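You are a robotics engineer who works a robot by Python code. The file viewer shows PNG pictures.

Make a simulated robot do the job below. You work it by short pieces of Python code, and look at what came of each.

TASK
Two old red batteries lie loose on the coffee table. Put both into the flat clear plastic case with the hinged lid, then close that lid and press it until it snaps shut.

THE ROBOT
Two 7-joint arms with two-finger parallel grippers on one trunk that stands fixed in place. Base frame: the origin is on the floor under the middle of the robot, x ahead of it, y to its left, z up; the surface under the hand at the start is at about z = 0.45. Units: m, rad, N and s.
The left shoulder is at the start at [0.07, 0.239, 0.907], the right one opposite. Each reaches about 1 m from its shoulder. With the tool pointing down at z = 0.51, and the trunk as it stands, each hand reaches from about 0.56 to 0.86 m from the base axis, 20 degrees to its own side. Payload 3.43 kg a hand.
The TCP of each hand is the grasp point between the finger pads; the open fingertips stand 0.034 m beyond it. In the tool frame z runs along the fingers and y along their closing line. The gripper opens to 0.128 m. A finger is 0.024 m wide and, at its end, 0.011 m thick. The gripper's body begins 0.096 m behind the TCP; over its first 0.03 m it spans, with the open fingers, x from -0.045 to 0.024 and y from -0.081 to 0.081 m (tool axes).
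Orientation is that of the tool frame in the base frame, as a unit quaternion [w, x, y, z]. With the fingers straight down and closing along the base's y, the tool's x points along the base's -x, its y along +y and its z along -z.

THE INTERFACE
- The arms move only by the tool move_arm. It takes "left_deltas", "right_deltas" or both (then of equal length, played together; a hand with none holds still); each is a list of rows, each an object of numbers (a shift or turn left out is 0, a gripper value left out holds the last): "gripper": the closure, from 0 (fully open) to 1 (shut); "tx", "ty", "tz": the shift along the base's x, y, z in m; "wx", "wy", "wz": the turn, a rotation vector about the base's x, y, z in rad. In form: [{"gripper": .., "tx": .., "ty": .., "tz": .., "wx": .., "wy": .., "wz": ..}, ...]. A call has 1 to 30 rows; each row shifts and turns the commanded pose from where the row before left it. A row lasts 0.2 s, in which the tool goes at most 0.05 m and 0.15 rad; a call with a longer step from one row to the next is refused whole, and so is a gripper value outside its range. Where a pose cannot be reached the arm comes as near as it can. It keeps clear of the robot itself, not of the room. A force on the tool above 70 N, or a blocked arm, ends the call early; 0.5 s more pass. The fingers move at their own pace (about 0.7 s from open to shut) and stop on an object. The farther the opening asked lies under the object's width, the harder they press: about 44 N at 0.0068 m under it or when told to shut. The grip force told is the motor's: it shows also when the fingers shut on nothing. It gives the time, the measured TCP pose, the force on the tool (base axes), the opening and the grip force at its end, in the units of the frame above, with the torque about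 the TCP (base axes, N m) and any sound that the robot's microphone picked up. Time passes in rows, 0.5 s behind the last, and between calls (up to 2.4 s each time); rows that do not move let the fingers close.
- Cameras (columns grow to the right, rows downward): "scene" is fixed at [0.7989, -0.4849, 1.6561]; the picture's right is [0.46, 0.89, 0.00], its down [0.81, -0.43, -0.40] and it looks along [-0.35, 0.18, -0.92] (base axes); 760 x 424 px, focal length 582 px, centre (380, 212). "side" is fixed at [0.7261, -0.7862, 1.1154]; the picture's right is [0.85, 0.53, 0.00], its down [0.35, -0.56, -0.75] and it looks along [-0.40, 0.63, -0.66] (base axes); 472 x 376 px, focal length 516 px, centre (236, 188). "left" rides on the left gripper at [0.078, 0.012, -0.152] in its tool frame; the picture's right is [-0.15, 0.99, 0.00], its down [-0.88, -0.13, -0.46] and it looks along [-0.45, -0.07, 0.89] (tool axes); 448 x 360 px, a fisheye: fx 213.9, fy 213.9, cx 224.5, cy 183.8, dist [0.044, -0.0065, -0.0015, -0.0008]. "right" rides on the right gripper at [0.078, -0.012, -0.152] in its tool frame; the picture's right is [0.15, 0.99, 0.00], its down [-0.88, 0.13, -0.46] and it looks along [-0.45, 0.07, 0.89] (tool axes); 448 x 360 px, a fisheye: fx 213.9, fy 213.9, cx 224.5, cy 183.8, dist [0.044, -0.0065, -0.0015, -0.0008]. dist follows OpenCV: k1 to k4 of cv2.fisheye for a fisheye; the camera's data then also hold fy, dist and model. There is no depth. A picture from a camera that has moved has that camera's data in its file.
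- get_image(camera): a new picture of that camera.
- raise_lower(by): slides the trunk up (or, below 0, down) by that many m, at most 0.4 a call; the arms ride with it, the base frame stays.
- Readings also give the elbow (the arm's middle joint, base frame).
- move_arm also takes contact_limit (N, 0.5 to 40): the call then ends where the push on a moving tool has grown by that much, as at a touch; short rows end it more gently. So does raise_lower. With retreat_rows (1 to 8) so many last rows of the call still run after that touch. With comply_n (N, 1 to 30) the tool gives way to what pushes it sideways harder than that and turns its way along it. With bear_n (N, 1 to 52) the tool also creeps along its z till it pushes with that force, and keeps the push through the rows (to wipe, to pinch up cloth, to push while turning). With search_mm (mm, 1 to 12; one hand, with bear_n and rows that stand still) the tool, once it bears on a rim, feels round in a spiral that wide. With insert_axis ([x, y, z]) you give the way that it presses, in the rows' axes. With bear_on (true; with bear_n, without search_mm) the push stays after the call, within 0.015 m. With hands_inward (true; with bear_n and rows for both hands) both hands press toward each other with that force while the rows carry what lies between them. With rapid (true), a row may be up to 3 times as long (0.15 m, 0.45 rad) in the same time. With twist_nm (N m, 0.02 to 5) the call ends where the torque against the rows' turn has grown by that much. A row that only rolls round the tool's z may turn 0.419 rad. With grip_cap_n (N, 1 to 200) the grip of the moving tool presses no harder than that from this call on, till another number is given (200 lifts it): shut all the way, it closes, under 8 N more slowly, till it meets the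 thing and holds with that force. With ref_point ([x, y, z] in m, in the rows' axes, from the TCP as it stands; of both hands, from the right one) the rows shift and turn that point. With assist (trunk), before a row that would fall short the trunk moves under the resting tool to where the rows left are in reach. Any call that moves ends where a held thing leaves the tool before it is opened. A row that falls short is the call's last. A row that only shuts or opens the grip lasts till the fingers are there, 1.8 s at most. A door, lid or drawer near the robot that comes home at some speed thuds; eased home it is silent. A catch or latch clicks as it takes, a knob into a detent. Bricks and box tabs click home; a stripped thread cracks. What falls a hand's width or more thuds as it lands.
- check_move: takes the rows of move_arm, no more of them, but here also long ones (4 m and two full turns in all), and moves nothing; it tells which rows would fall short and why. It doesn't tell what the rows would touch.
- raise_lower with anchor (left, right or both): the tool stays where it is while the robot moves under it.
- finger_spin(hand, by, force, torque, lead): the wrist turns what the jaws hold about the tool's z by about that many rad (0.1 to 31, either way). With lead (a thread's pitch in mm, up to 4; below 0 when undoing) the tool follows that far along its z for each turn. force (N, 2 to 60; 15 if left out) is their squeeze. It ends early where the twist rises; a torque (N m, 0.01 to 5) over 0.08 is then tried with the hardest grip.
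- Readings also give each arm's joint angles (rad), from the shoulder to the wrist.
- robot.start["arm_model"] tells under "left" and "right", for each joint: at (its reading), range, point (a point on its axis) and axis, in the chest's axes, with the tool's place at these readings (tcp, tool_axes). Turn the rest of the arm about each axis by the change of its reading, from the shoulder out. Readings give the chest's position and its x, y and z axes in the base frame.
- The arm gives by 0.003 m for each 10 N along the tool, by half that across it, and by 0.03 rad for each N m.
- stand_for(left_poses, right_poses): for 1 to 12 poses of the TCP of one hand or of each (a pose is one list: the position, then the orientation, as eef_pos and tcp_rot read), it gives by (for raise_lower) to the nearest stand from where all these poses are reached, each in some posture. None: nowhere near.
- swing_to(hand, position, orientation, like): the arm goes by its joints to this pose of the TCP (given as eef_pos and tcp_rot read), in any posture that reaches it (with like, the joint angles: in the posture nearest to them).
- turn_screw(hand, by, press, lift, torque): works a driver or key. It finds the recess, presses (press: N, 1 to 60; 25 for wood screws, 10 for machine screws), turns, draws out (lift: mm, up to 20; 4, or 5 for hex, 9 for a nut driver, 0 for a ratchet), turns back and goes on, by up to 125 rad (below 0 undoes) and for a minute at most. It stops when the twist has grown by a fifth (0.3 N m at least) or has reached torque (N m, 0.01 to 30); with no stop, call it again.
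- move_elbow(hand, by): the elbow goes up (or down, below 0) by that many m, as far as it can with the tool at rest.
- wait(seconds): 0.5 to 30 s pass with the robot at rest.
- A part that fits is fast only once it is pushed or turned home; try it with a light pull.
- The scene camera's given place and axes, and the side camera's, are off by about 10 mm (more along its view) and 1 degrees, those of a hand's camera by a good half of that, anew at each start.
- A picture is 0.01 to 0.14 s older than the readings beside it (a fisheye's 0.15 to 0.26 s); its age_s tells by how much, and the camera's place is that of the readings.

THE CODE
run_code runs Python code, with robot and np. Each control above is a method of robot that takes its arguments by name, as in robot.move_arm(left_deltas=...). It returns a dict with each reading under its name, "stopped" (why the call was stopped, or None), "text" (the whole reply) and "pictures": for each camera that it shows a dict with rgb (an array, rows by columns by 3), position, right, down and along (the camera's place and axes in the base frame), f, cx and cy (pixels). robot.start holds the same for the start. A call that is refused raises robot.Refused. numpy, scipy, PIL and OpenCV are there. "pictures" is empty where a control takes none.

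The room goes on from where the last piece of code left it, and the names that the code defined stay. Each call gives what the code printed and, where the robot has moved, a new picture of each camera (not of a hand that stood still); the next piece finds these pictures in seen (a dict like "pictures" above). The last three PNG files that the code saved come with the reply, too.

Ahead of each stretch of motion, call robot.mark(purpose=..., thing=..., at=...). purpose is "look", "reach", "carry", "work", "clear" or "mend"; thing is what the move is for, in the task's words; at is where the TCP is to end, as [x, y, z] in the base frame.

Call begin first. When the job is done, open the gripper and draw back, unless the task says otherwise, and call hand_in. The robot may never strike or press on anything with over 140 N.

Request:
begin()

```text
The code runs in /workdir/runs/start0.
time: 0.0
left_eef_pos: [0.5168, -0.0749, 0.7501]
left_tcp_rot: [-0.001, 0.0, 1.0, 0.0]
left_ft_force: [-0.2, -1.1, 0.2]
left_torque: [0.03, -0.02, -0.02]
left_width: 0.1278
left_gripper_force: 0.0
left_joint angles: [1.4, 0.056, -1.138, 1.735, 1.456, -2.011, 1.616]
left_elbow: [0.4987, 0.2332, 0.8483]
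right_eef_pos: [0.3434, -0.4925, 0.7886]
right_tcp_rot: [-0.001, 0.0, 1.0, 0.0]
right_ft_force: [0.5, 0.1, 0.7]
right_torque: [0.0, -0.02, 0.0]
right_width: 0.1282
right_gripper_force: 0.1
right_joint angles: [0.283, 2.133, -0.33, 2.279, 1.995, -1.232, 0.461]
right_elbow: [0.037, -0.6045, 1.1255]
trunk travel left (down, up): [-0.387, 0.553]
chest position: [0.0026, -0.0015, 0.9068]
chest axes: [[1.0, -0.0004, -0.003], [0.0004, 1.0, 0.0021], [0.003, -0.0021, 1.0]]
at 0 s; pictures: scene, right, left, side
```

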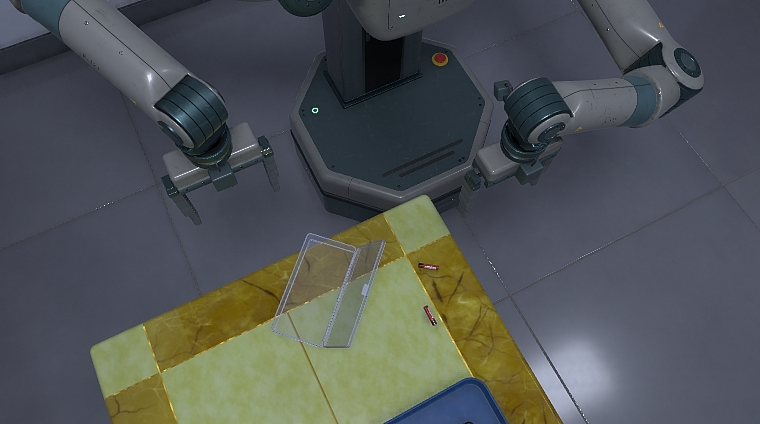

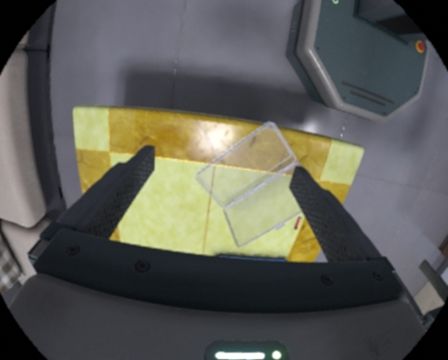

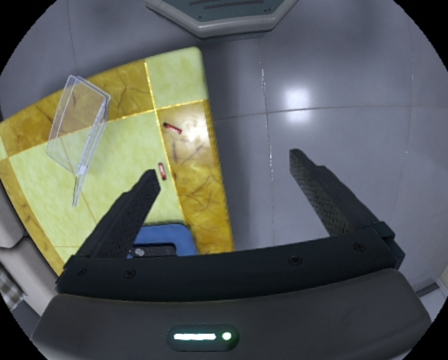

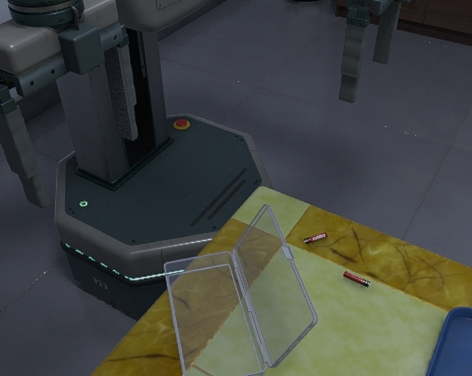

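```python
import cv2, json
from PIL import Image
S=robot.start
print(S.keys())
for k,p in S['pictures'].items():
    print(k,{a:(b if a!='rgb' else b.shape) for a,b in p.items()})
print(S['arm_model'])
def crop(p,box,s,name):
    im=Image.fromarray(p['rgb']).crop(box)
    im=im.resize((im.width*s,im.height*s),Image.BICUBIC); im.save(name)
crop(S['pictures']['scene'],(255,215,455,365),6,'a.png')
crop(S['pictures']['side'],(150,190,390,376),5,'b.png')
```

```text
dict_keys(['stopped', 'text', 'time', 'left_eef_pos', 'left_tcp_rot', 'left_ft_force', 'left_torque', 'left_width', 'left_gripper_force', 'left_joint angles', 'left_elbow', 'right_eef_pos', 'right_tcp_rot', 'right_ft_force', 'right_torque', 'right_width', 'right_gripper_force', 'right_joint angles', 'right_elbow', 'trunk travel left (down, up)', 'chest position', 'chest axes', 'pictures', 'arm_model'])
scene {'position': array([ 0.7989, -0.4849,  1.6561]), 'right': array([0.4647, 0.8855, 0.    ]), 'down': array([ 0.813 , -0.4267, -0.3962]), 'along': array([-0.3508,  0.1841, -0.9182]), 'f': 582.5, 'cx': 380.0, 'cy': 212.0, 'age_s': 0.013, 'rgb': (424, 760, 3)}
right {'position': array([ 0.2663, -0.5045,  0.9425]), 'right': array([-1.464e-01,  9.893e-01, -3.000e-04]), 'down': array([0.881 , 0.1305, 0.4547]), 'along': array([ 0.4498,  0.0663, -0.8907]), 'f': 213.9, 'cx': 224.5, 'cy': 183.8, 'fy': 213.9, 'dist': array([ 0.044 , -0.0065, -0.0015, -0.0008]), 'model': 'fisheye', 'age_s': 0.186, 'rgb': (360, 448, 3)}
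left {'position': array([ 0.4389, -0.064 ,  0.9022]), 'right': array([0.1473, 0.9891, 0.001 ]), 'down': array([ 0.881 , -0.1316,  0.4543]), 'along': array([ 0.4495, -0.066 , -0.8908]), 'f': 213.9, 'cx': 224.5, 'cy': 183.8, 'fy': 213.9, 'dist': array([ 0.044 , -0.0065, -0.0015, -0.0008]), 'model': 'fisheye', 'age_s': 0.238, 'rgb': (360, 448, 3)}
side {'position': array([ 0.7261, -0.7862,  1.1154]), 'right': array([0.847 , 0.5316, 0.    ]), 'down': array([ 0.3528, -0.5622, -0.7479]), 'along': array([-0.3976,  0.6335, -0.6638]), 'f': 516.5, 'cx': 236.0, 'cy': 188.0, 'age_s': 0.044, 'rgb': (376, 472, 3)}
{'left': {'at': [1.39993, 0.05515, -1.13813, 1.73451, 1.4563, -2.01132, 1.61635], 'range': [[-1.15192, 2.96706], [-0.40143, 2.56563], [-2.56563, 2.56563], [0.03491, 2.51327], [-2.86234, 2.86234], [-2.00713, 2.00713], [-3.00197, 3.00197]], 'point': [[0.0673, 0.1652, 0.0002], [0.0673, 0.2413, 0.0001], [0.1938, 0.2484, -0.0214], [0.4929, 0.2352, -0.0582], [0.5206, 0.1349, -0.0152], [0.5109, -0.0716, 0.0829], [0.5111, -0.0718, 0.0279]], 'axis': [[0.0, -1.0, 0.0021], [0.1671, 0.002, 0.9859], [-0.9844, -0.0547, 0.167], [-0.129, -0.4205, -0.8981], [0.0427, 0.9025, -0.4286], [-0.999, 0.045, -0.0048], [-0.0047, 0.0026, 1.0]], 'slides': [False, False, False, False, False, False, False], 'tcp': [0.512, -0.0722, -0.1531], 'tool_axes': [[-1.0, -0.0005, -0.0047], [-0.0005, 1.0, -0.0026], [0.0047, -0.0026, -1.0]]}, 'right': {'at': [0.28327, 2.13349, -0.32917, 2.2787, 1.99474, -1.23185, 0.46094], 'range': [[-1.15192, 2.96706], [-0.40143, 2.56563], [-2.56563, 2.56563], [0.03491, 2.51327], [-2.86234, 2.86234], [-2.00713, 2.00713], [-3.00197, 3.00197]], 'point': [[0.0673, -0.1614, 0.0009], [0.0673, -0.2376, 0.0011], [0.0479, -0.3461, 0.067], [0.0349, -0.6051, 0.2212], [0.1432, -0.5846, 0.1985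], [0.3369, -0.4889, 0.123], [0.3372, -0.4891, 0.068]], 'axis': [[0.0, -1.0, 0.0021], [-0.9593, -0.0006, -0.2824], [-0.1506, -0.8448, 0.5134], [0.0841, 0.5065, 0.8581], [0.8463, 0.4183, -0.3299], [0.4449, -0.8956, 0.0057], [0.005, -0.0039, -1.0]], 'slides': [False, False, False, False, False, False, False], 'tcp': [0.3381, -0.4898, -0.113], 'tool_axes': [[-1.0, -0.0001, -0.005], [-0.0001, 1.0, -0.0039], [0.005, -0.0039, -1.0]]}}
at 0 s; pictures: a.png, b.png
```

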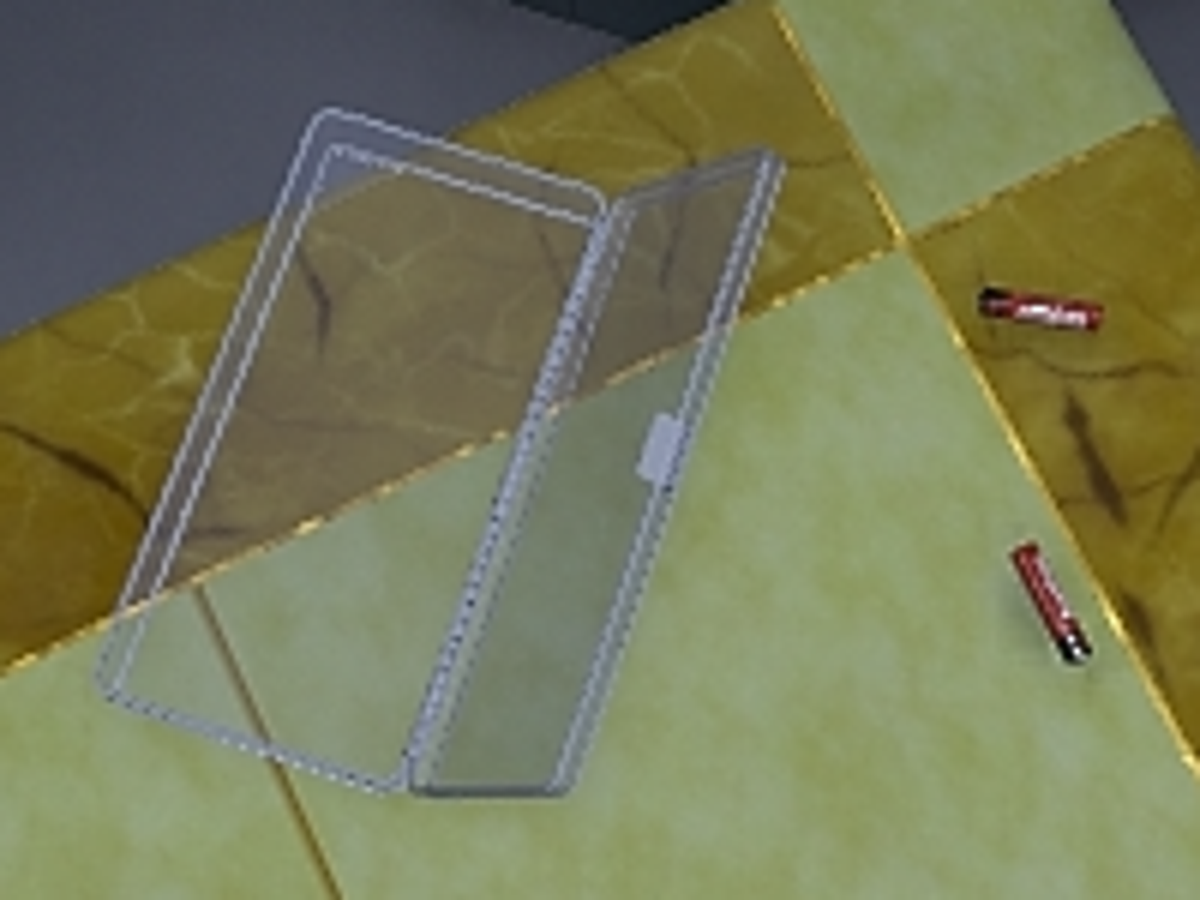

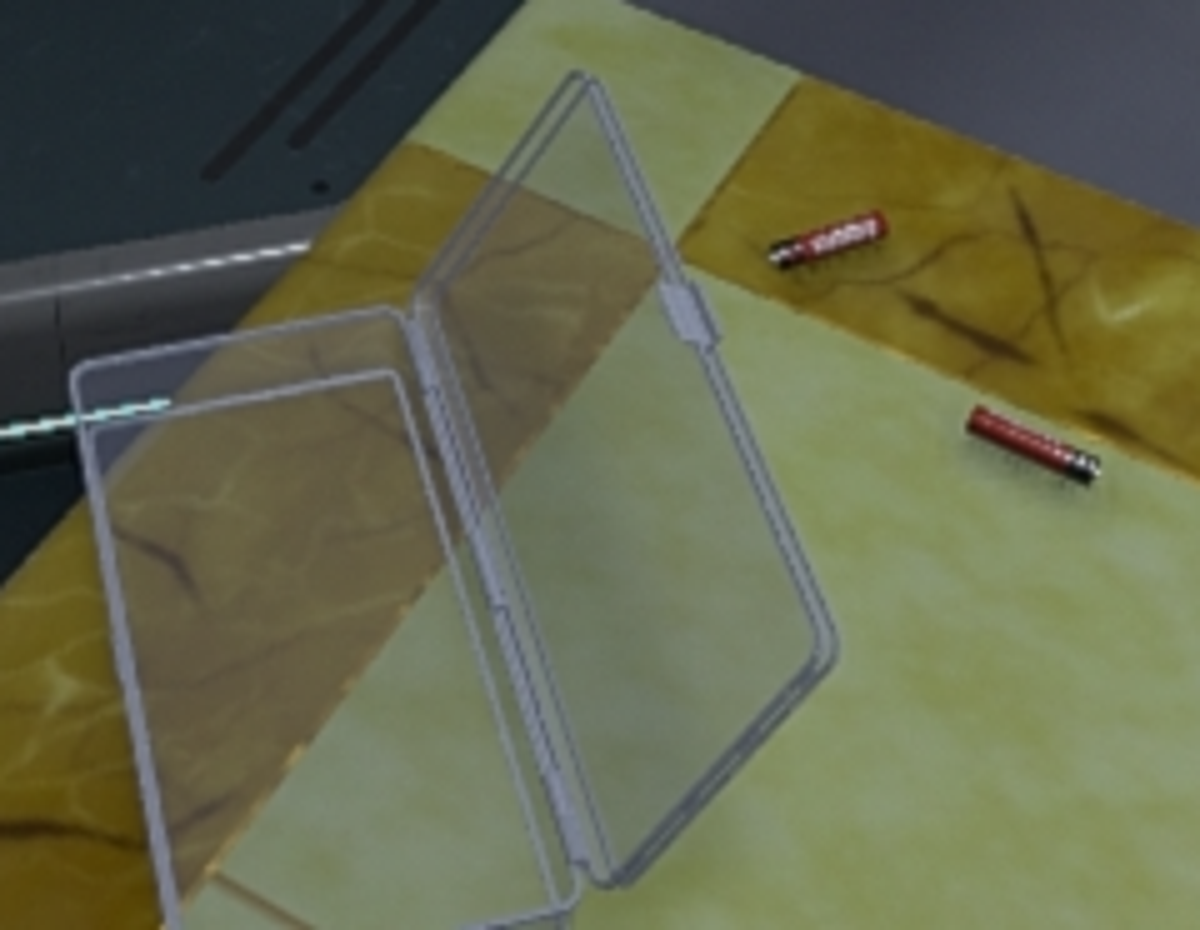

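```python
def avg(cam,n=4):
    ps=[]
    for i in range(n):
        r=robot.get_image(camera=cam)
        ps.append(r['pictures'][cam])
    p=dict(ps[-1]); p['rgb']=np.mean([q['rgb'].astype(float) for q in ps],0).round().astype(np.uint8)
    return p
P0={c:avg(c) for c in ['scene','side','left','right']}
from PIL import ImageDraw
def crop(p,box,s,name,grid=10,pts=None,lines=None,gain=1.0):
    a=np.clip(p['rgb'].astype(float)*gain,0,255).astype(np.uint8)
    im=Image.fromarray(a).crop(box)
    im=im.resize((im.width*s,im.height*s),Image.BICUBIC)
    d=ImageDraw.Draw(im)
    if grid:
        for x in range((box[0]//grid+1)*grid,box[2],grid):
            d.line([((x-box[0])*s,0),((x-box[0])*s,6)],fill='white'); d.text(((x-box[0])*s+2,6),str(x),fill='white')
        for y in range((box[1]//grid+1)*grid,box[3],grid):
            d.line([(0,(y-box[1])*s),(6,(y-box[1])*s)],fill='white'); d.text((8,(y-box[1])*s-5),str(y),fill='white')
    if pts is not None:
        for u,v in pts:
            x,y=(u-box[0])*s,(v-box[1])*s
            d.ellipse([x-2,y-2,x+2,y+2],outline='cyan')
    if lines is not None:
        for L in lines:
            d.line([((u-box[0])*s,(v-box[1])*s) for u,v in L],fill='cyan')
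    im.save(name)
crop(P0['left'],(30,35,230,235),6,'a.png')
crop(P0['right'],(180,110,380,270),6,'b.png')
crop(P0['scene'],(70,170,590,424),3,'c.png',grid=20)
```

```text
at 0 s; pictures: a.png, b.png, c.png
```

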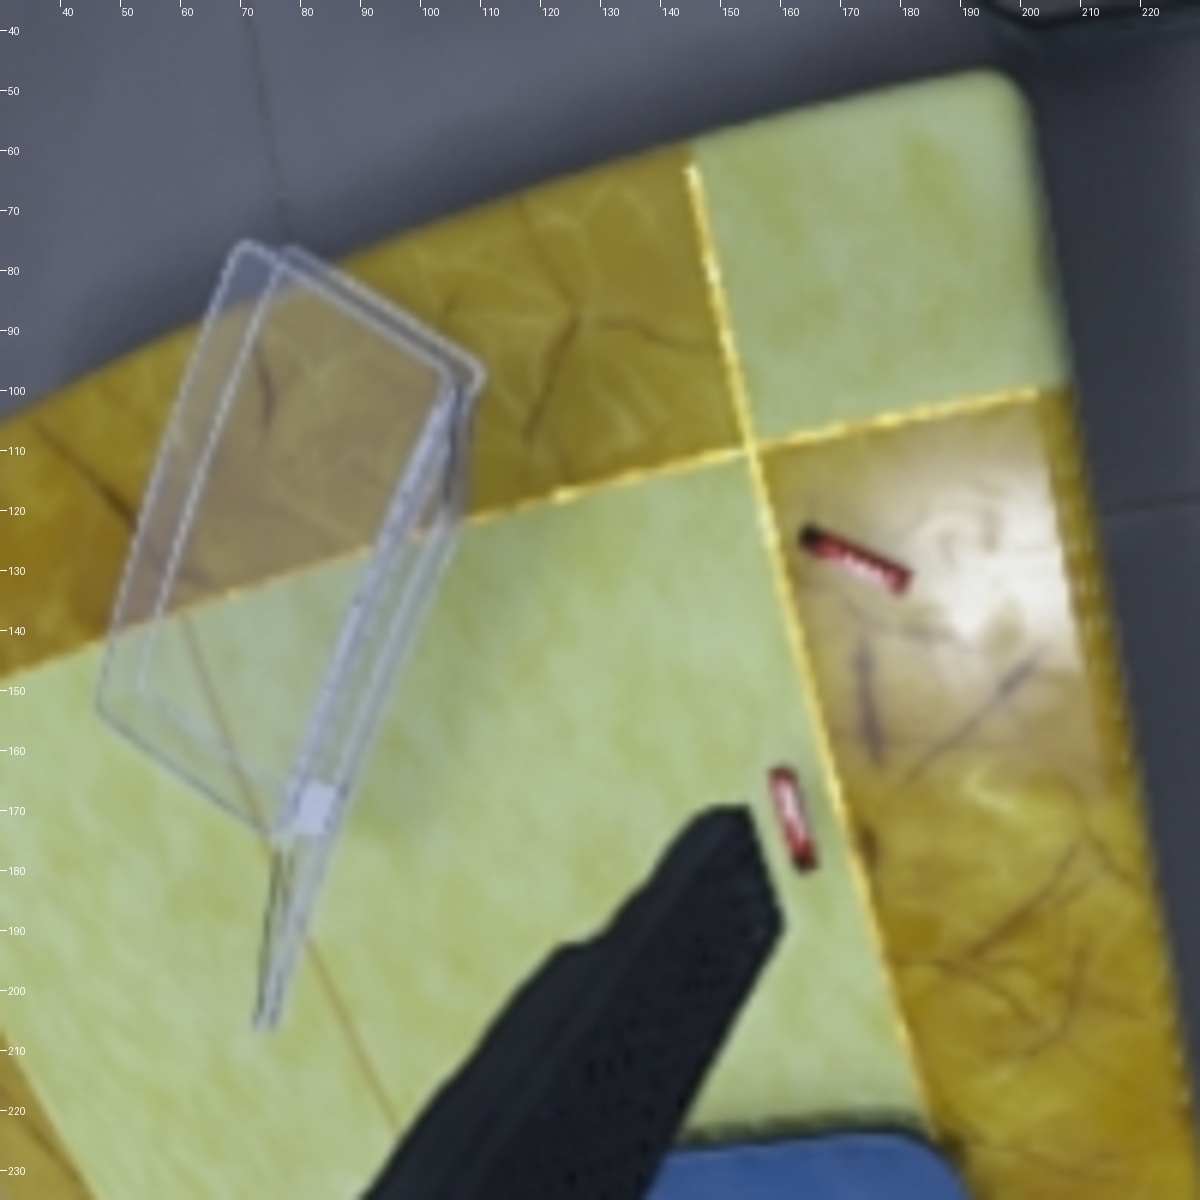

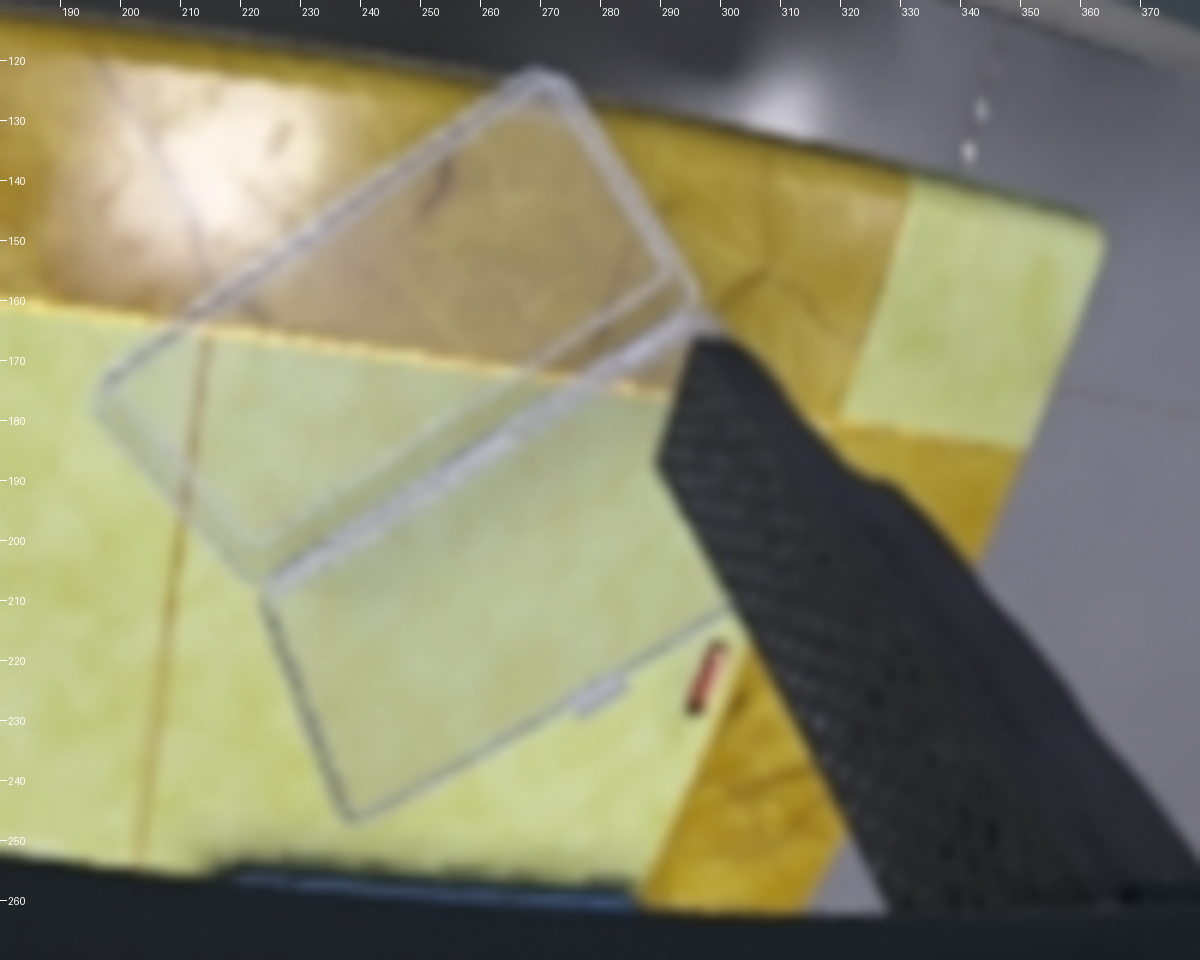

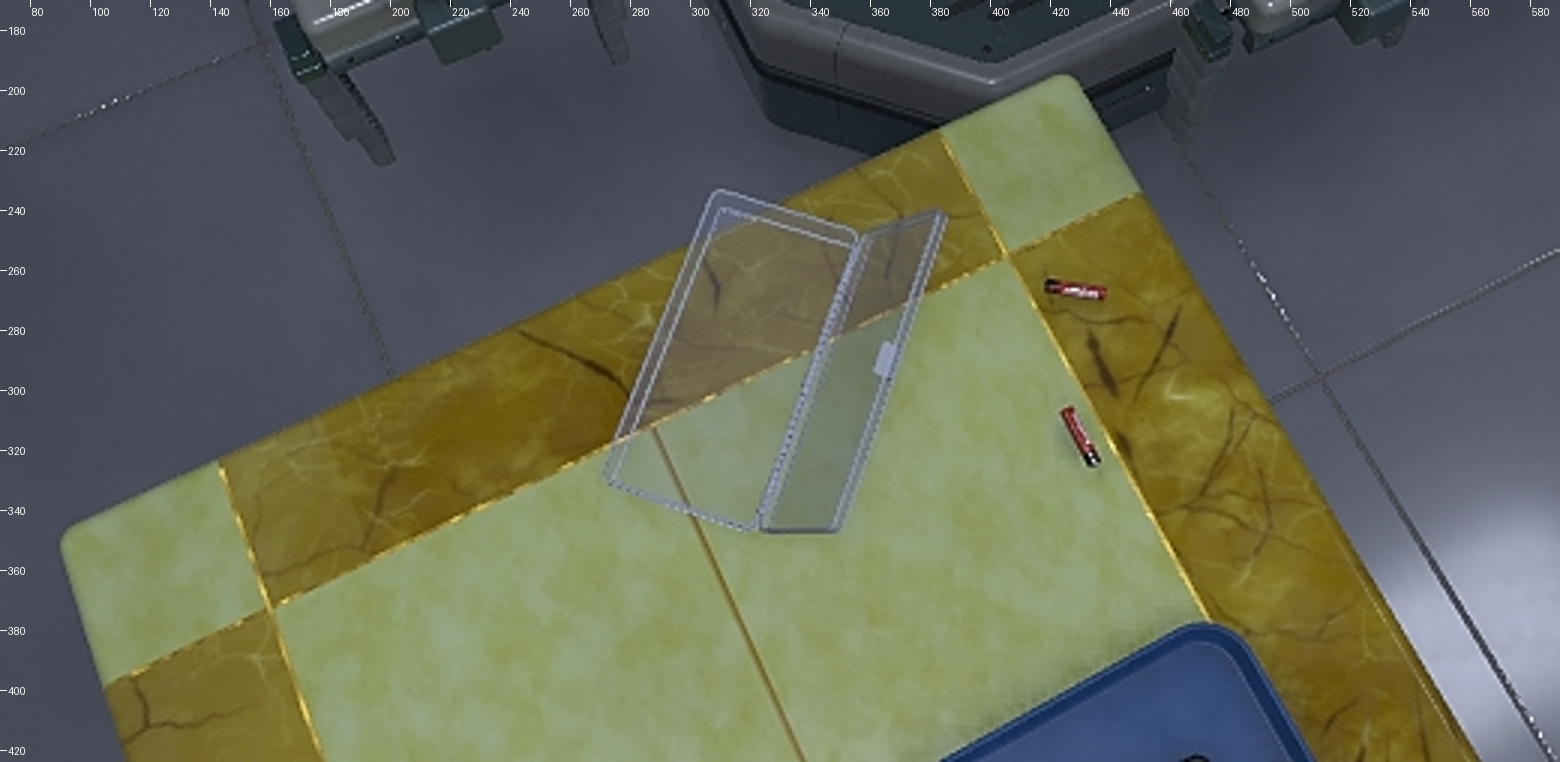

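```python
from scipy.spatial.transform import Rotation as Rot
from scipy.optimize import least_squares
def camR(p):
    R=np.array([p['right'],p['down'],p['along']],float).T
    U,_,V=np.linalg.svd(R); return U@V
def proj(p,X,d=None):
    X=np.atleast_2d(X); R=camR(p); t=np.array(p['position'],float)
    if d is not None:
        t=t+R@d[:3]; R=R@Rot.from_rotvec(d[3:]).as_matrix()
    c=(X-t)@R
    if p.get('model')=='fisheye':
        r=np.hypot(c[:,0],c[:,1]); th=np.arctan2(r,c[:,2]); k=p['dist']
        td=th*(1+k[0]*th**2+k[1]*th**4+k[2]*th**6+k[3]*th**8)
        s=td/np.maximum(r,1e-12)
        return np.c_[p['f']*c[:,0]*s+p['cx'],p['f']*c[:,1]*s+p['cy']]
    return np.c_[p['f']*c[:,0]/c[:,2]+p['cx'],p['f']*c[:,1]/c[:,2]+p['cy']]
def back(p,uv,z,d=None):
    r=least_squares(lambda xy:proj(p,[xy[0],xy[1],z],d)[0]-np.array(uv),[0.5,-0.3])
    return np.array([*r.x,z])
raw={
'scene':((255,215),6,dict(cross=(903,243),T=(197,585),b1k=(980,301),b1r=(1103,319),b2r=(1022,547),b2k=(1080,660),A=(322,105),B=(610,195),C=(398,798),D=(95,688),Ab=(332,147),Ln=(775,150),Lf=(565,795),tab=(660,448))),
'side':((150,190),5,dict(T=(212,872),b1k=(772,258),b1r=(885,222),b2r=(970,418),b2k=(1098,470),A=(72,368),B=(403,306),C=(585,900),Bb=(397,371),Cb=(560,908),Ln=(585,68),Lf=(833,660),tab=(690,313))),
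'left':((30,35),6,dict(cross=(752,448),T=(183,610),b1k=(802,535),b1r=(910,583),b2r=(779,768),b2k=(806,870),A=(241,238),B=(458,368),C=(272,842),D=(96,712),Ab=(287,245),Bb=(486,370),Db=(140,690),Ln=(455,520),Lf=(265,1030),tab=(312,808))),
'right':((180,110),6,dict(cross=(843,420),T=(207,335),b2r=(718,642),b2k=(693,716),A=(535,66),B=(700,295),C=(255,592),D=(92,402),Bb=(672,272),Cb=(255,548),Lf=(350,825),tab=(598,695))),
}
obs=[]
for c,(o,s,dd) in raw.items():
    for n,(x,y) in dd.items(): obs.append((P0[c],c,n,np.array([o[0]+x/s,o[1]+y/s]),0.6 if n in('cross','T','b1k','b1r','b2r','b2k') else 1.0))
cams=['scene','side','left','right']
def BA(obs,zt=0.45,zs=0.005,known={},verbose=True):
    names=sorted({o[2] for o in obs if o[2] not in known})
    def unpack(x):
        D={c:x[6*i:6*i+6] for i,c in enumerate(cams)}
        X={n:x[25+3*i:28+3*i] for i,n in enumerate(names)}; X.update(known)
        return D,x[24],X
    def res(x):
        D,z,X=unpack(x); r=[]
        for p,c,n,uv,s in obs: r+=list((proj(p,X[n],D[c])[0]-uv)/s)
        for c in cams:
            k=1 if c in('scene','side') else 0.55
            r+=list(D[c][:3]/(np.array([.006,.006,.01])*k))+list(D[c][3:]/(0.011*k))
        r.append((z-zt)/zs)
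        for n in names:
            if n in('cross','T') or n.startswith('tt'): r.append((X[n][2]-z)/0.0005)
            if n in('b1k','b1r','b2k','b2r'): r.append((X[n][2]-z-0.0053)/0.0007)
            if n in('Ab','Bb','Cb','Db'): r.append((X[n][2]-z-0.0015)/0.001)
        for n in 'BCD': r.append((X[n][2]-X['A'][2])/0.0007)
        r.append((X['Ln'][2]-X['Lf'][2])/0.001)
        return np.array(r)
    x0=np.r_[np.zeros(24),0.45,np.tile([0.5,-0.3,0.47],len(names))]
    s=least_squares(res,x0,x_scale=0.01)
    D,z,X=unpack(s.x)
    if verbose:
        print('cost',s.cost,'z',z)
        for c in cams: print(c,D[c].round(4))
        for n in names: print(n,X[n].round(4))
    return D,z,X
D,zt,X=BA(obs)
for a,b in [('A','B'),('B','C'),('C','D'),('D','A'),('B','Ln'),('C','Lf'),('Ln','Lf'),('b1k','b1r'),('b2r','b2k')]:
    v=X[b]-X[a]; print(a,b,np.linalg.norm(v).round(4),np.degrees(np.arctan2(v[1],v[0])).round(1),np.degrees(np.arcsin(v[2]/np.linalg.norm(v))).round(1))
```

```text
cost 26.486586017299718 z 0.45128932861455806
scene [ 0.0053  0.0021 -0.0002  0.0013  0.0134 -0.0172]
side [-0.0032 -0.0022 -0.0113  0.0051 -0.0011  0.0061]
left [-0.0008 -0.0011 -0.0036  0.002  -0.0017 -0.002 ]
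right [ 0.0002 -0.0002  0.0069  0.0021 -0.001   0.0054]
A [ 0.3352 -0.3921  0.4798]
Ab [ 0.3399 -0.3905  0.4528]
B [ 0.4115 -0.3117  0.4796]
Bb [ 0.4125 -0.3164  0.4525]
C [ 0.5695 -0.4673  0.4799]
Cb [ 0.5586 -0.4611  0.4536]
D [ 0.4921 -0.5432  0.4798]
Db [ 0.4945 -0.5411  0.4528]
Lf [ 0.6117 -0.424   0.5732]
Ln [ 0.4549 -0.2698  0.5737]
T [ 0.467  -0.5     0.4512]
b1k [ 0.4997 -0.2074  0.4564]
b1r [ 0.5254 -0.1712  0.4564]
b2k [ 0.6301 -0.2382  0.4569]
b2r [ 0.5863 -0.2382  0.4565]
cross [ 0.4659 -0.219   0.4513]
tab [ 0.5304 -0.3489  0.5822]
A B 0.1108 46.5 -0.1
B C 0.2217 -44.6 0.1
C D 0.1084 -135.6 -0.1
D A 0.2178 136.1 -0.0
B Ln 0.1117 44.0 57.3
C Lf 0.1111 45.7 57.0
Ln Lf 0.2199 -44.5 -0.1
b1k b1r 0.0444 54.5 0.1
b2r b2k 0.0438 0.1 0.6
at 0 s; pictures: none, as the robot has not moved
```

```python
def quat(yaw):
    R=Rot.from_euler('z',yaw,degrees=True)*Rot.from_quat([0,1,0,0]); q=R.as_quat(); return [q[3],q[0],q[1],q[2]]
p0=np.array(S['right_eef_pos'])
wps=[([0.58,-0.265,0.66],0),([0.608,-0.238,0.56],0),([0.608,-0.238,0.487],0),([0.60,-0.25,0.65],0),([0.47,-0.45,0.65],0),([0.47,-0.45,0.49],0),([0.47,-0.44,0.65],0),([0.5125,-0.189,0.65],54.5),([0.5125,-0.189,0.487],54.5),([0.5125,-0.189,0.65],54.5),([0.43,-0.40,0.65],45.5),([0.43,-0.40,0.49],45.5),([0.45,-0.40,0.65],45.5),([0.56,-0.32,0.65],45.5),([0.56,-0.32,0.59],45.5),([0.5,-0.38,0.61],45.5),([0.44,-0.44,0.58],45.5),([0.42,-0.46,0.515],45.5)]
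def chk(wps,p0,y0):
    rows=[];p=p0;y=y0
    for q,yy in wps:
        q=np.array(q);d=q-p
        rows.append(dict(tx=d[0],ty=d[1],tz=d[2],wz=np.radians(yy-y)));p=q;y=yy
    return rows
print(robot.check_move(right_deltas=chk(wps,p0,0))['text'])
rr=chk(wps,p0,0)
ll=[dict(tx=0.0) for r in rr]; ll[0]=dict(ty=0.14)
print(robot.check_move(right_deltas=rr,left_deltas=ll)['text'])
print(robot.stand_for(right_poses=[list(q)+quat(y) for q,y in [wps[i] for i in (2,5,8,11,14,17)]])['text'])
crop(P0['scene'],(440,60,600,230),6,'a.png',gain=1.6)
crop(P0['scene'],(140,80,300,240),6,'b.png',gain=1.6)
crop(P0['side'],(0,0,420,230),3,'c.png',gain=1.8,grid=20)
```

```text
right hand would fall short: row 8, 9, 10 (row 8: the arm would meet the other arm; short by 0.011 m and 0.035 rad; another posture of the arm reaches the last pose; with assist the robot looks for a place from which the rows are in reach)
every row is in reach
by: 0.1
at 0 s; pictures: scene, side, a.png, b.png, c.png
```

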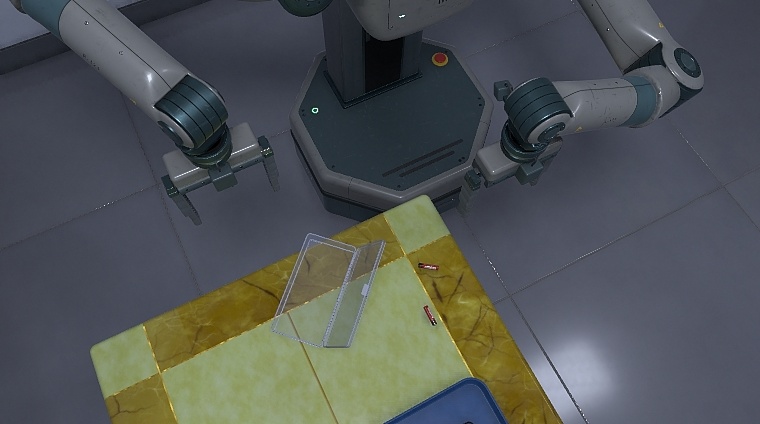

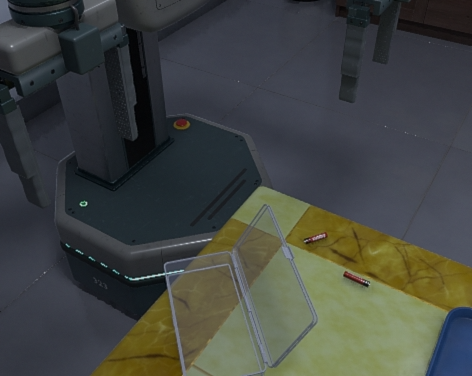

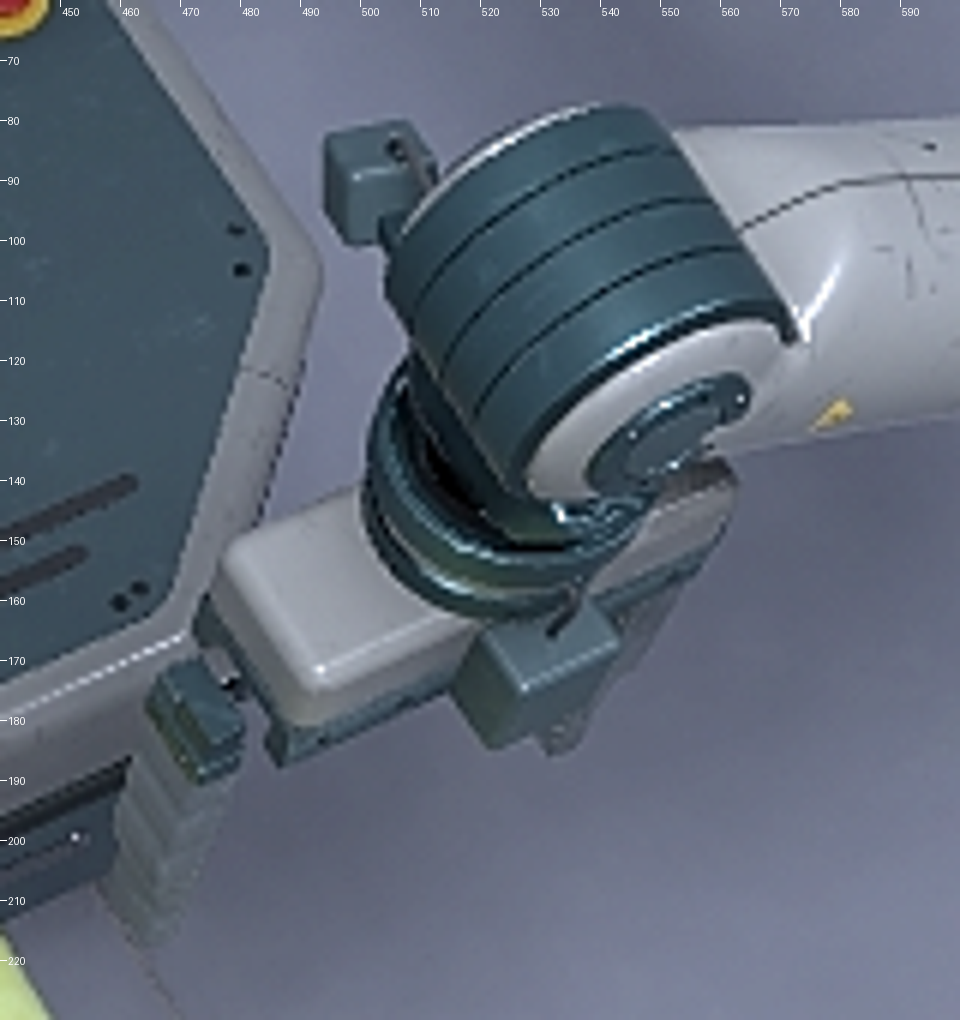

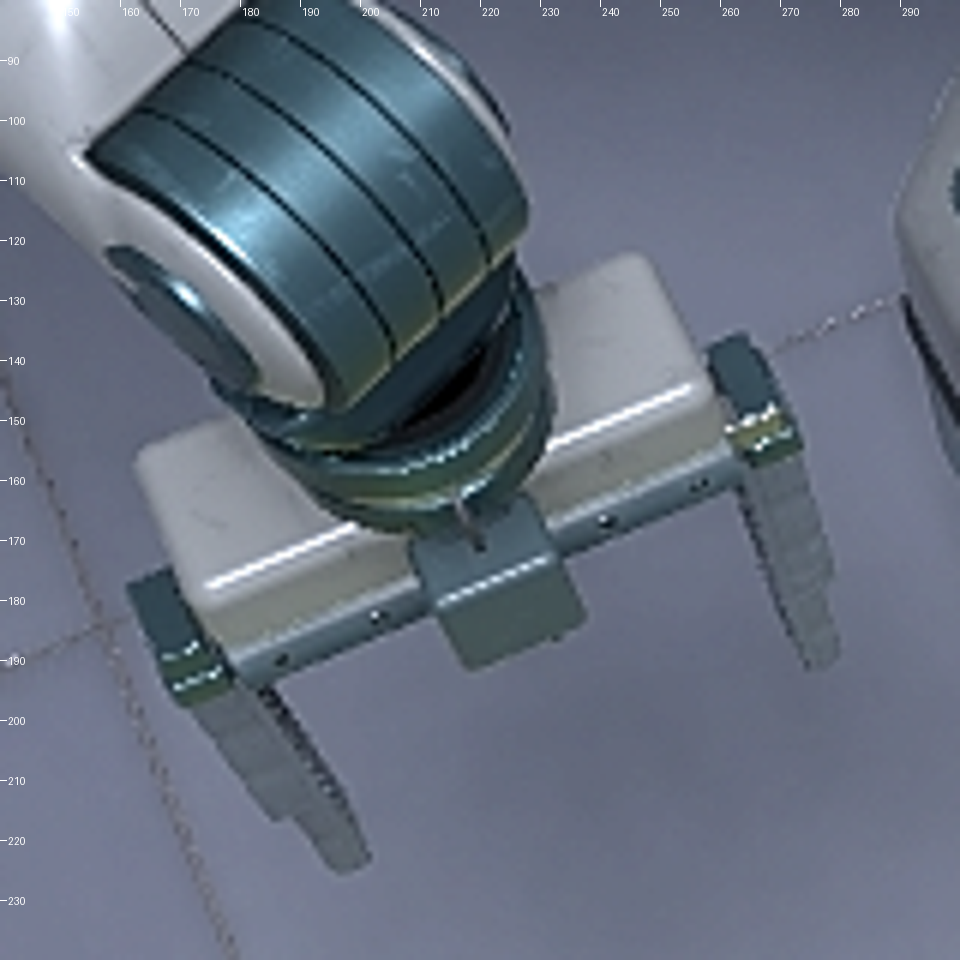

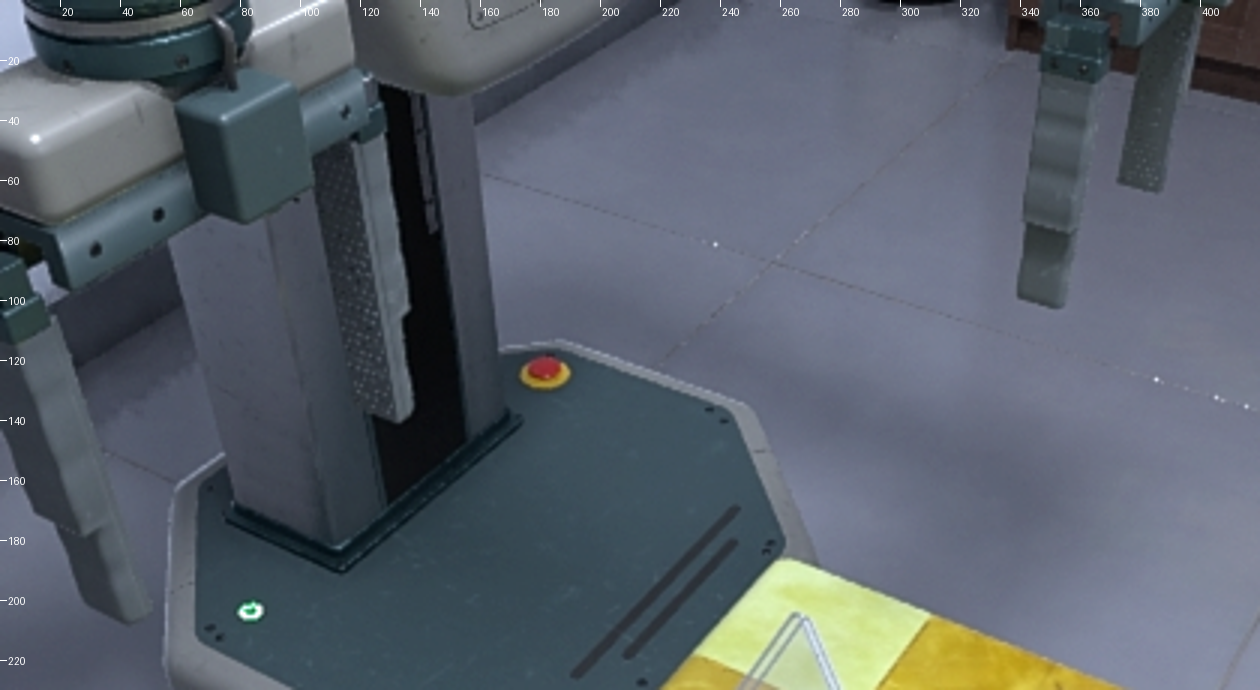

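```python
pl=np.array(S['left_eef_pos']); pr=np.array(S['right_eef_pos'])
known={'f1':pl+[0,-.075,-.034],'f2':pl+[0,.064,-.034],'f3':pr+[.012,.064,-.034],'f4':pr+[.012,-.075,-.034],
'f5':pr+[-.012,.064,-.034],'f6':pl+[-.012,-.064,-.034],'f7':pl+[.012,-.064,-.034],'f8':pr+[.012,-.0695,-.034],'f9':pr+[.012,.0695,-.034]}
ex=[('side','f1',(1041/3,303/3)),('side','f2',(1139/3,188/3)),('side','f3',(396/3,422/3)),('side','f4',(133/3,624/3)),
('right','f5',(180+697/6,110+335/6)),('right','f3',(180+655/6,110+462/6)),('left','f6',(30+750/6,35+805/6)),('left','f7',(30+786/6,35+930/6)),
('scene','f8',(140+354/6,80+868/6)),('scene','f9',(140+824/6,80+666/6))]
for c,n,uv in ex: print(c,n,np.round(uv,1),proj(P0[c],known[n],D[c]).round(1))
obs2=obs+[(P0[c],c,n,np.array(uv),1.2) for c,n,uv in ex]
D,zt,X=BA(obs2,known=known)

from scipy.interpolate import BSpline
def path_rows(ctrl,yaw0=0,yaw1=0,g0=None,g1=None,vmax=0.04,yspan=(0,0.85),gspan=(0,0.7),nmin=3):
    c=np.array(ctrl,float); k=min(2,len(c)-1)
    t=np.r_[[0]*k,np.linspace(0,1,len(c)-k+1),[1]*k]
    Q=BSpline(t,c,k)(np.linspace(0,1,1000)); s=np.r_[0,np.cumsum(np.linalg.norm(np.diff(Q,axis=0),axis=1))]
    for n in range(nmin,31):
        w=np.array([min(1,(i+0.7)/2.2,(n-i-0.4)/2.8) for i in range(n)]); u=np.r_[0,np.cumsum(w)]/w.sum()
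        yy=yaw0+(yaw1-yaw0)*np.clip((u-yspan[0])/(yspan[1]-yspan[0]),0,1)
        if np.diff(u).max()*s[-1]<=vmax and np.abs(np.radians(np.diff(yy))).max()<=0.14: break
    P=np.c_[[np.interp(u*s[-1],s,Q[:,j]) for j in range(3)]].T
    rows=[]
    for i in range(n):
        d=P[i+1]-P[i]; r=dict(tx=float(d[0]),ty=float(d[1]),tz=float(d[2]),wz=float(np.radians(yy[i+1]-yy[i])))
        if g1 is not None and u[i+1]>gspan[0]: r['gripper']=float(g0+(g1-g0)*np.clip((u[i+1]-gspan[0])/(gspan[1]-gspan[0]),0,1))
        rows.append(r)
    return rows,P
b2=(X['b2k']+X['b2r'])/2; b1=(X['b1k']+X['b1r'])/2
nv=np.array([np.cos(np.radians(45.5)),np.sin(np.radians(45.5)),0]); hv=np.array([nv[1],-nv[0],0])
Lm=(X['Ln']+X['Lf'])/2
G=lambda w:1-w/0.128
rows,P=path_rows([pr,[b2[0]-0.005,b2[1]-0.005,0.69],[b2[0],b2[1],0.535]],0,0,0,G(0.036))
for p in P: print(p.round(3),round((p-Lm)@nv,3),round(p[2]-0.034-0.59,3))
lrows,_=path_rows([pl,pl+[0,0.15,0]],vmax=0.035)
lrows+= [dict(tx=0.0)]*(len(rows)-len(lrows))
print(robot.check_move(right_deltas=rows,left_deltas=lrows)['text'])
```

```text
side f1 [347. 101.] [[347.1 101.4]]
side f2 [379.7  62.7] [[380.2  63. ]]
side f3 [132.  140.7] [[136.6 141.7]]
side f4 [ 44.3 208. ] [[ 49.5 209.3]]
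right f5 [296.2 165.8] [[294.2 164.8]]
right f3 [289.2 187. ] [[287.6 187.1]]
left f6 [155.  169.2] [[159.9 168.3]]
left f7 [161. 190.] [[166.2 189.6]]
scene f8 [199.  224.7] [[203.2 226.3]]
scene f9 [277.3 191. ] [[280.6 192.3]]
cost 33.18564949231104 z 0.4484696384618651
scene [ 0.0084  0.0035  0.0054  0.0013  0.0142 -0.0197]
side [ 0.0003 -0.0019 -0.0062  0.0042 -0.0013  0.0027]
left [ 0.0028 -0.0018 -0.0005  0.002  -0.0003 -0.0035]
right [-0.0009 -0.0011  0.0125 -0.0012  0.0075  0.0043]
A [ 0.3374 -0.3886  0.4765]
Ab [ 0.3423 -0.3866  0.45  ]
B [ 0.4134 -0.308   0.4764]
Bb [ 0.4145 -0.3128  0.4496]
C [ 0.5714 -0.4628  0.4767]
Cb [ 0.5607 -0.4568  0.4508]
D [ 0.4943 -0.5389  0.4766]
Db [ 0.4967 -0.5366  0.45  ]
Lf [ 0.6134 -0.4198  0.5702]
Ln [ 0.4566 -0.2661  0.5706]
T [ 0.4694 -0.4959  0.4483]
b1k [ 0.5012 -0.2035  0.4536]
b1r [ 0.5269 -0.1673  0.4536]
b2k [ 0.6316 -0.2338  0.4541]
b2r [ 0.5878 -0.234   0.4537]
cross [ 0.4676 -0.2152  0.4485]
tab [ 0.5321 -0.3451  0.5791]
[ 0.343 -0.492  0.789] -0.241 0.165
[ 0.352 -0.485  0.785] -0.23 0.161
[ 0.371 -0.465  0.778] -0.202 0.154
[ 0.397 -0.441  0.767] -0.167 0.143
[ 0.422 -0.416  0.755] -0.131 0.131
[ 0.447 -0.392  0.742] -0.097 0.118
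[ 0.472 -0.368  0.728] -0.062 0.104
[ 0.496 -0.345  0.712] -0.029 0.088
[ 0.519 -0.322  0.695] 0.004 0.071
[ 0.542 -0.3    0.675] 0.036 0.051
[ 0.563 -0.279  0.652] 0.065 0.028
[ 0.582 -0.261  0.626] 0.091 0.002
[ 0.597 -0.246  0.596] 0.113 -0.028
[ 0.606 -0.237  0.564] 0.126 -0.06
[ 0.609 -0.234  0.543] 0.129 -0.081
[ 0.61  -0.234  0.535] 0.13 -0.089
right hand would fall short: row 13, 14, 15 (row 13: joint 1, 2 at its end (1 is at the shoulder); short by 0.034 m and 0.0 rad; another posture of the arm reaches the last pose; with assist the robot looks for a place from which the rows are in reach)
at 0 s; pictures: scene, side
```

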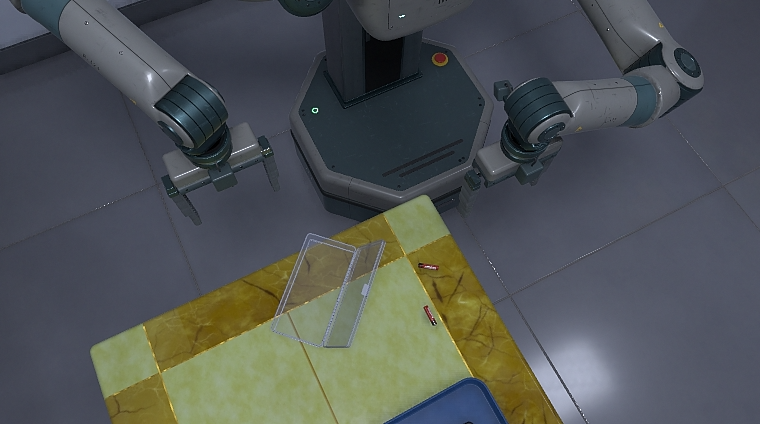

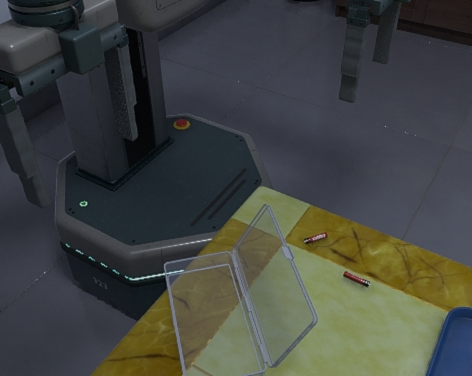

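```python
AM=S['arm_model']; CH=np.array(S['chest position']); CA=np.array(S['chest axes']).T
def fk(hand,q,dz=0):
    m=AM[hand]; R=np.eye(3); t=np.zeros(3); pts=[]
    for i in range(7):
        a=np.array(m['axis'][i]); a/=np.linalg.norm(a); p=np.array(m['point'][i]); pts.append(R@p+t)
        Ri=Rot.from_rotvec(a*(q[i]-m['at'][i])).as_matrix(); ti=p-Ri@p
        t=R@ti+t; R=R@Ri
    T=R@np.array(m['tcp'])+t; RT=R@np.array(m['tool_axes']).T
    o=CH+[0,0,dz]
    return CA@T+o,CA@RT,[CA@p+o for p in pts]
def Rt(yaw): return (Rot.from_euler('z',yaw,degrees=True)*Rot.from_quat([0,1,0,0])).as_matrix()
def ik(hand,p,R,q0,w=0.002,dz=0):
    rg=np.array(AM[hand]['range'])
    def f(q):
        T,RT,_=fk(hand,q,dz); return np.r_[T-p,0.3*Rot.from_matrix(RT@R.T).as_rotvec(),w*(q-q0)]
    s=least_squares(f,np.clip(q0,rg[:,0]+1e-3,rg[:,1]-1e-3),bounds=(rg[:,0],rg[:,1]))
    return s.x,np.linalg.norm(s.fun[:6])
q=np.array(AM['right']['at'])
for p in P:
    q,e=ik('right',p,Rt(0),q); print(p.round(3),q.round(2),round(e,4),fk('right',q)[2][3].round(2))
rng=np.random.default_rng(0); rg=np.array(AM['right']['range'])
for p,y in [(P[-1],0),(np.array([0.42,-0.46,0.515]),45.5)]:
    sol=[]
    for i in range(40):
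        q,e=ik('right',p,Rt(y),rng.uniform(rg[:,0],rg[:,1]),w=0.001)
        if e<1e-3 and q[5]<0: sol.append((fk('right',q)[2][3],q))
    print(p)
    for el,q in sorted(sol,key=lambda s:s[0][2]): print(el.round(2),q.round(2))
```

```text
[ 0.343 -0.492  0.789] [ 0.27  2.13 -0.32  2.27  1.99 -1.23  0.46] 0.0 [ 0.04 -0.61  1.12]
[ 0.352 -0.485  0.785] [ 0.21  2.12 -0.27  2.27  1.98 -1.22  0.49] 0.0 [ 0.05 -0.61  1.12]
[ 0.371 -0.465  0.778] [ 0.07  2.13 -0.15  2.27  1.98 -1.18  0.55] 0.0 [ 0.09 -0.61  1.13]
[ 0.397 -0.441  0.767] [-0.11  2.17 -0.02  2.26  1.98 -1.1   0.62] 0.0 [ 0.13 -0.59  1.14]
[ 0.422 -0.416  0.755] [-0.27  2.23  0.09  2.23  1.99 -1.02  0.67] 0.0 [ 0.17 -0.58  1.15]
[ 0.447 -0.392  0.742] [-0.41  2.3   0.18  2.2   2.   -0.96  0.71] 0.0 [ 0.21 -0.55  1.16]
[ 0.472 -0.368  0.728] [-0.52  2.37  0.25  2.16  2.01 -0.9   0.75] 0.0 [ 0.25 -0.53  1.16]
[ 0.496 -0.345  0.712] [-0.62  2.44  0.31  2.11  2.02 -0.85  0.78] 0.0 [ 0.29 -0.51  1.16]
[ 0.519 -0.322  0.695] [-0.72  2.5   0.36  2.06  2.03 -0.81  0.81] 0.0 [ 0.32 -0.49  1.15]
[ 0.542 -0.3    0.675] [-0.8   2.56  0.4   2.    2.04 -0.78  0.83] 0.0 [ 0.35 -0.46  1.14]
[ 0.563 -0.279  0.652] [-0.92  2.57  0.5   1.93  1.98 -0.82  0.89] 0.0 [ 0.38 -0.46  1.11]
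[ 0.582 -0.261  0.626] [-1.04  2.57  0.61  1.86  1.9  -0.87  0.94] 0.0 [ 0.4  -0.46  1.07]
[ 0.597 -0.246  0.596] [-1.15  2.57  0.7   1.8   1.83 -0.9   0.98] 0.0032 [ 0.42 -0.45  1.04]
[ 0.606 -0.237  0.564] [-1.15  2.57  0.64  1.82  1.81 -0.79  0.99] 0.0289 [ 0.42 -0.46  1.03]
[ 0.609 -0.234  0.543] [-1.15  2.57  0.6   1.84  1.79 -0.73  1.  ] 0.0434 [ 0.42 -0.46  1.03]
[ 0.61  -0.234  0.535] [-1.15  2.57  0.59  1.84  1.78 -0.71  1.  ] 0.0486 [ 0.42 -0.46  1.03]
[ 0.60966945 -0.23393453  0.535     ]
[ 0.36 -0.42  0.65] [ 0.77  0.49 -0.66  1.71  0.88 -2.01  0.73]
[ 0.36 -0.42  0.65] [ 0.77  0.49 -0.66  1.71  0.88 -2.01  0.73]
[ 0.36 -0.44  0.66] [ 0.81  0.53 -0.74  1.71  0.93 -1.96  0.77]
[ 0.37 -0.46  0.69] [ 0.9   0.6  -0.91  1.71  1.05 -1.85  0.84]
[ 0.37 -0.46  0.7 ] [ 0.91  0.6  -0.92  1.71  1.05 -1.84  0.85]
[ 0.4  -0.5   0.81] [ 1.27  0.72 -1.5   1.71  1.33 -1.48  0.99]
[ 0.42 -0.49  0.88] [ 1.51  0.7  -1.85  1.71  1.48 -1.26  1.03]
[ 0.42  -0.46   0.515]
[ 0.12 -0.56  0.63] [ 0.07  0.84  0.04  2.11  0.96 -2.01 -0.39]
[ 0.38 -0.15  0.63] [ 0.81 -0.28  1.18  2.11 -0.96 -2.01 -2.33]
[ 0.12 -0.59  0.66] [ 0.07  0.95 -0.06  2.11  1.03 -1.9  -0.31]
[ 0.12 -0.62  0.72] [ 0.12  1.13 -0.25  2.11  1.13 -1.7  -0.2 ]
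[ 0.13 -0.63  0.73] [ 0.15  1.16 -0.3   2.11  1.15 -1.66 -0.18]
[ 0.21 -0.64  0.94] [ 1.99  1.28 -2.57  2.11  1.35 -1.    0.03]
[ 0.3  -0.57  1.05] [-0.91  2.25  0.    2.11  1.43 -0.51  0.17]
[ 0.36 -0.51  1.08] [-0.93  2.48 -0.17  2.11  1.43 -0.23  0.28]
[ 0.38 -0.48  1.09] [-0.96  2.57 -0.23  2.11  1.34 -0.12  0.4 ]
[ 0.38 -0.48  1.09] [-0.96  2.57 -0.23  2.11  1.35 -0.12  0.39]
at 0 s; pictures: none, as the robot has not moved
```

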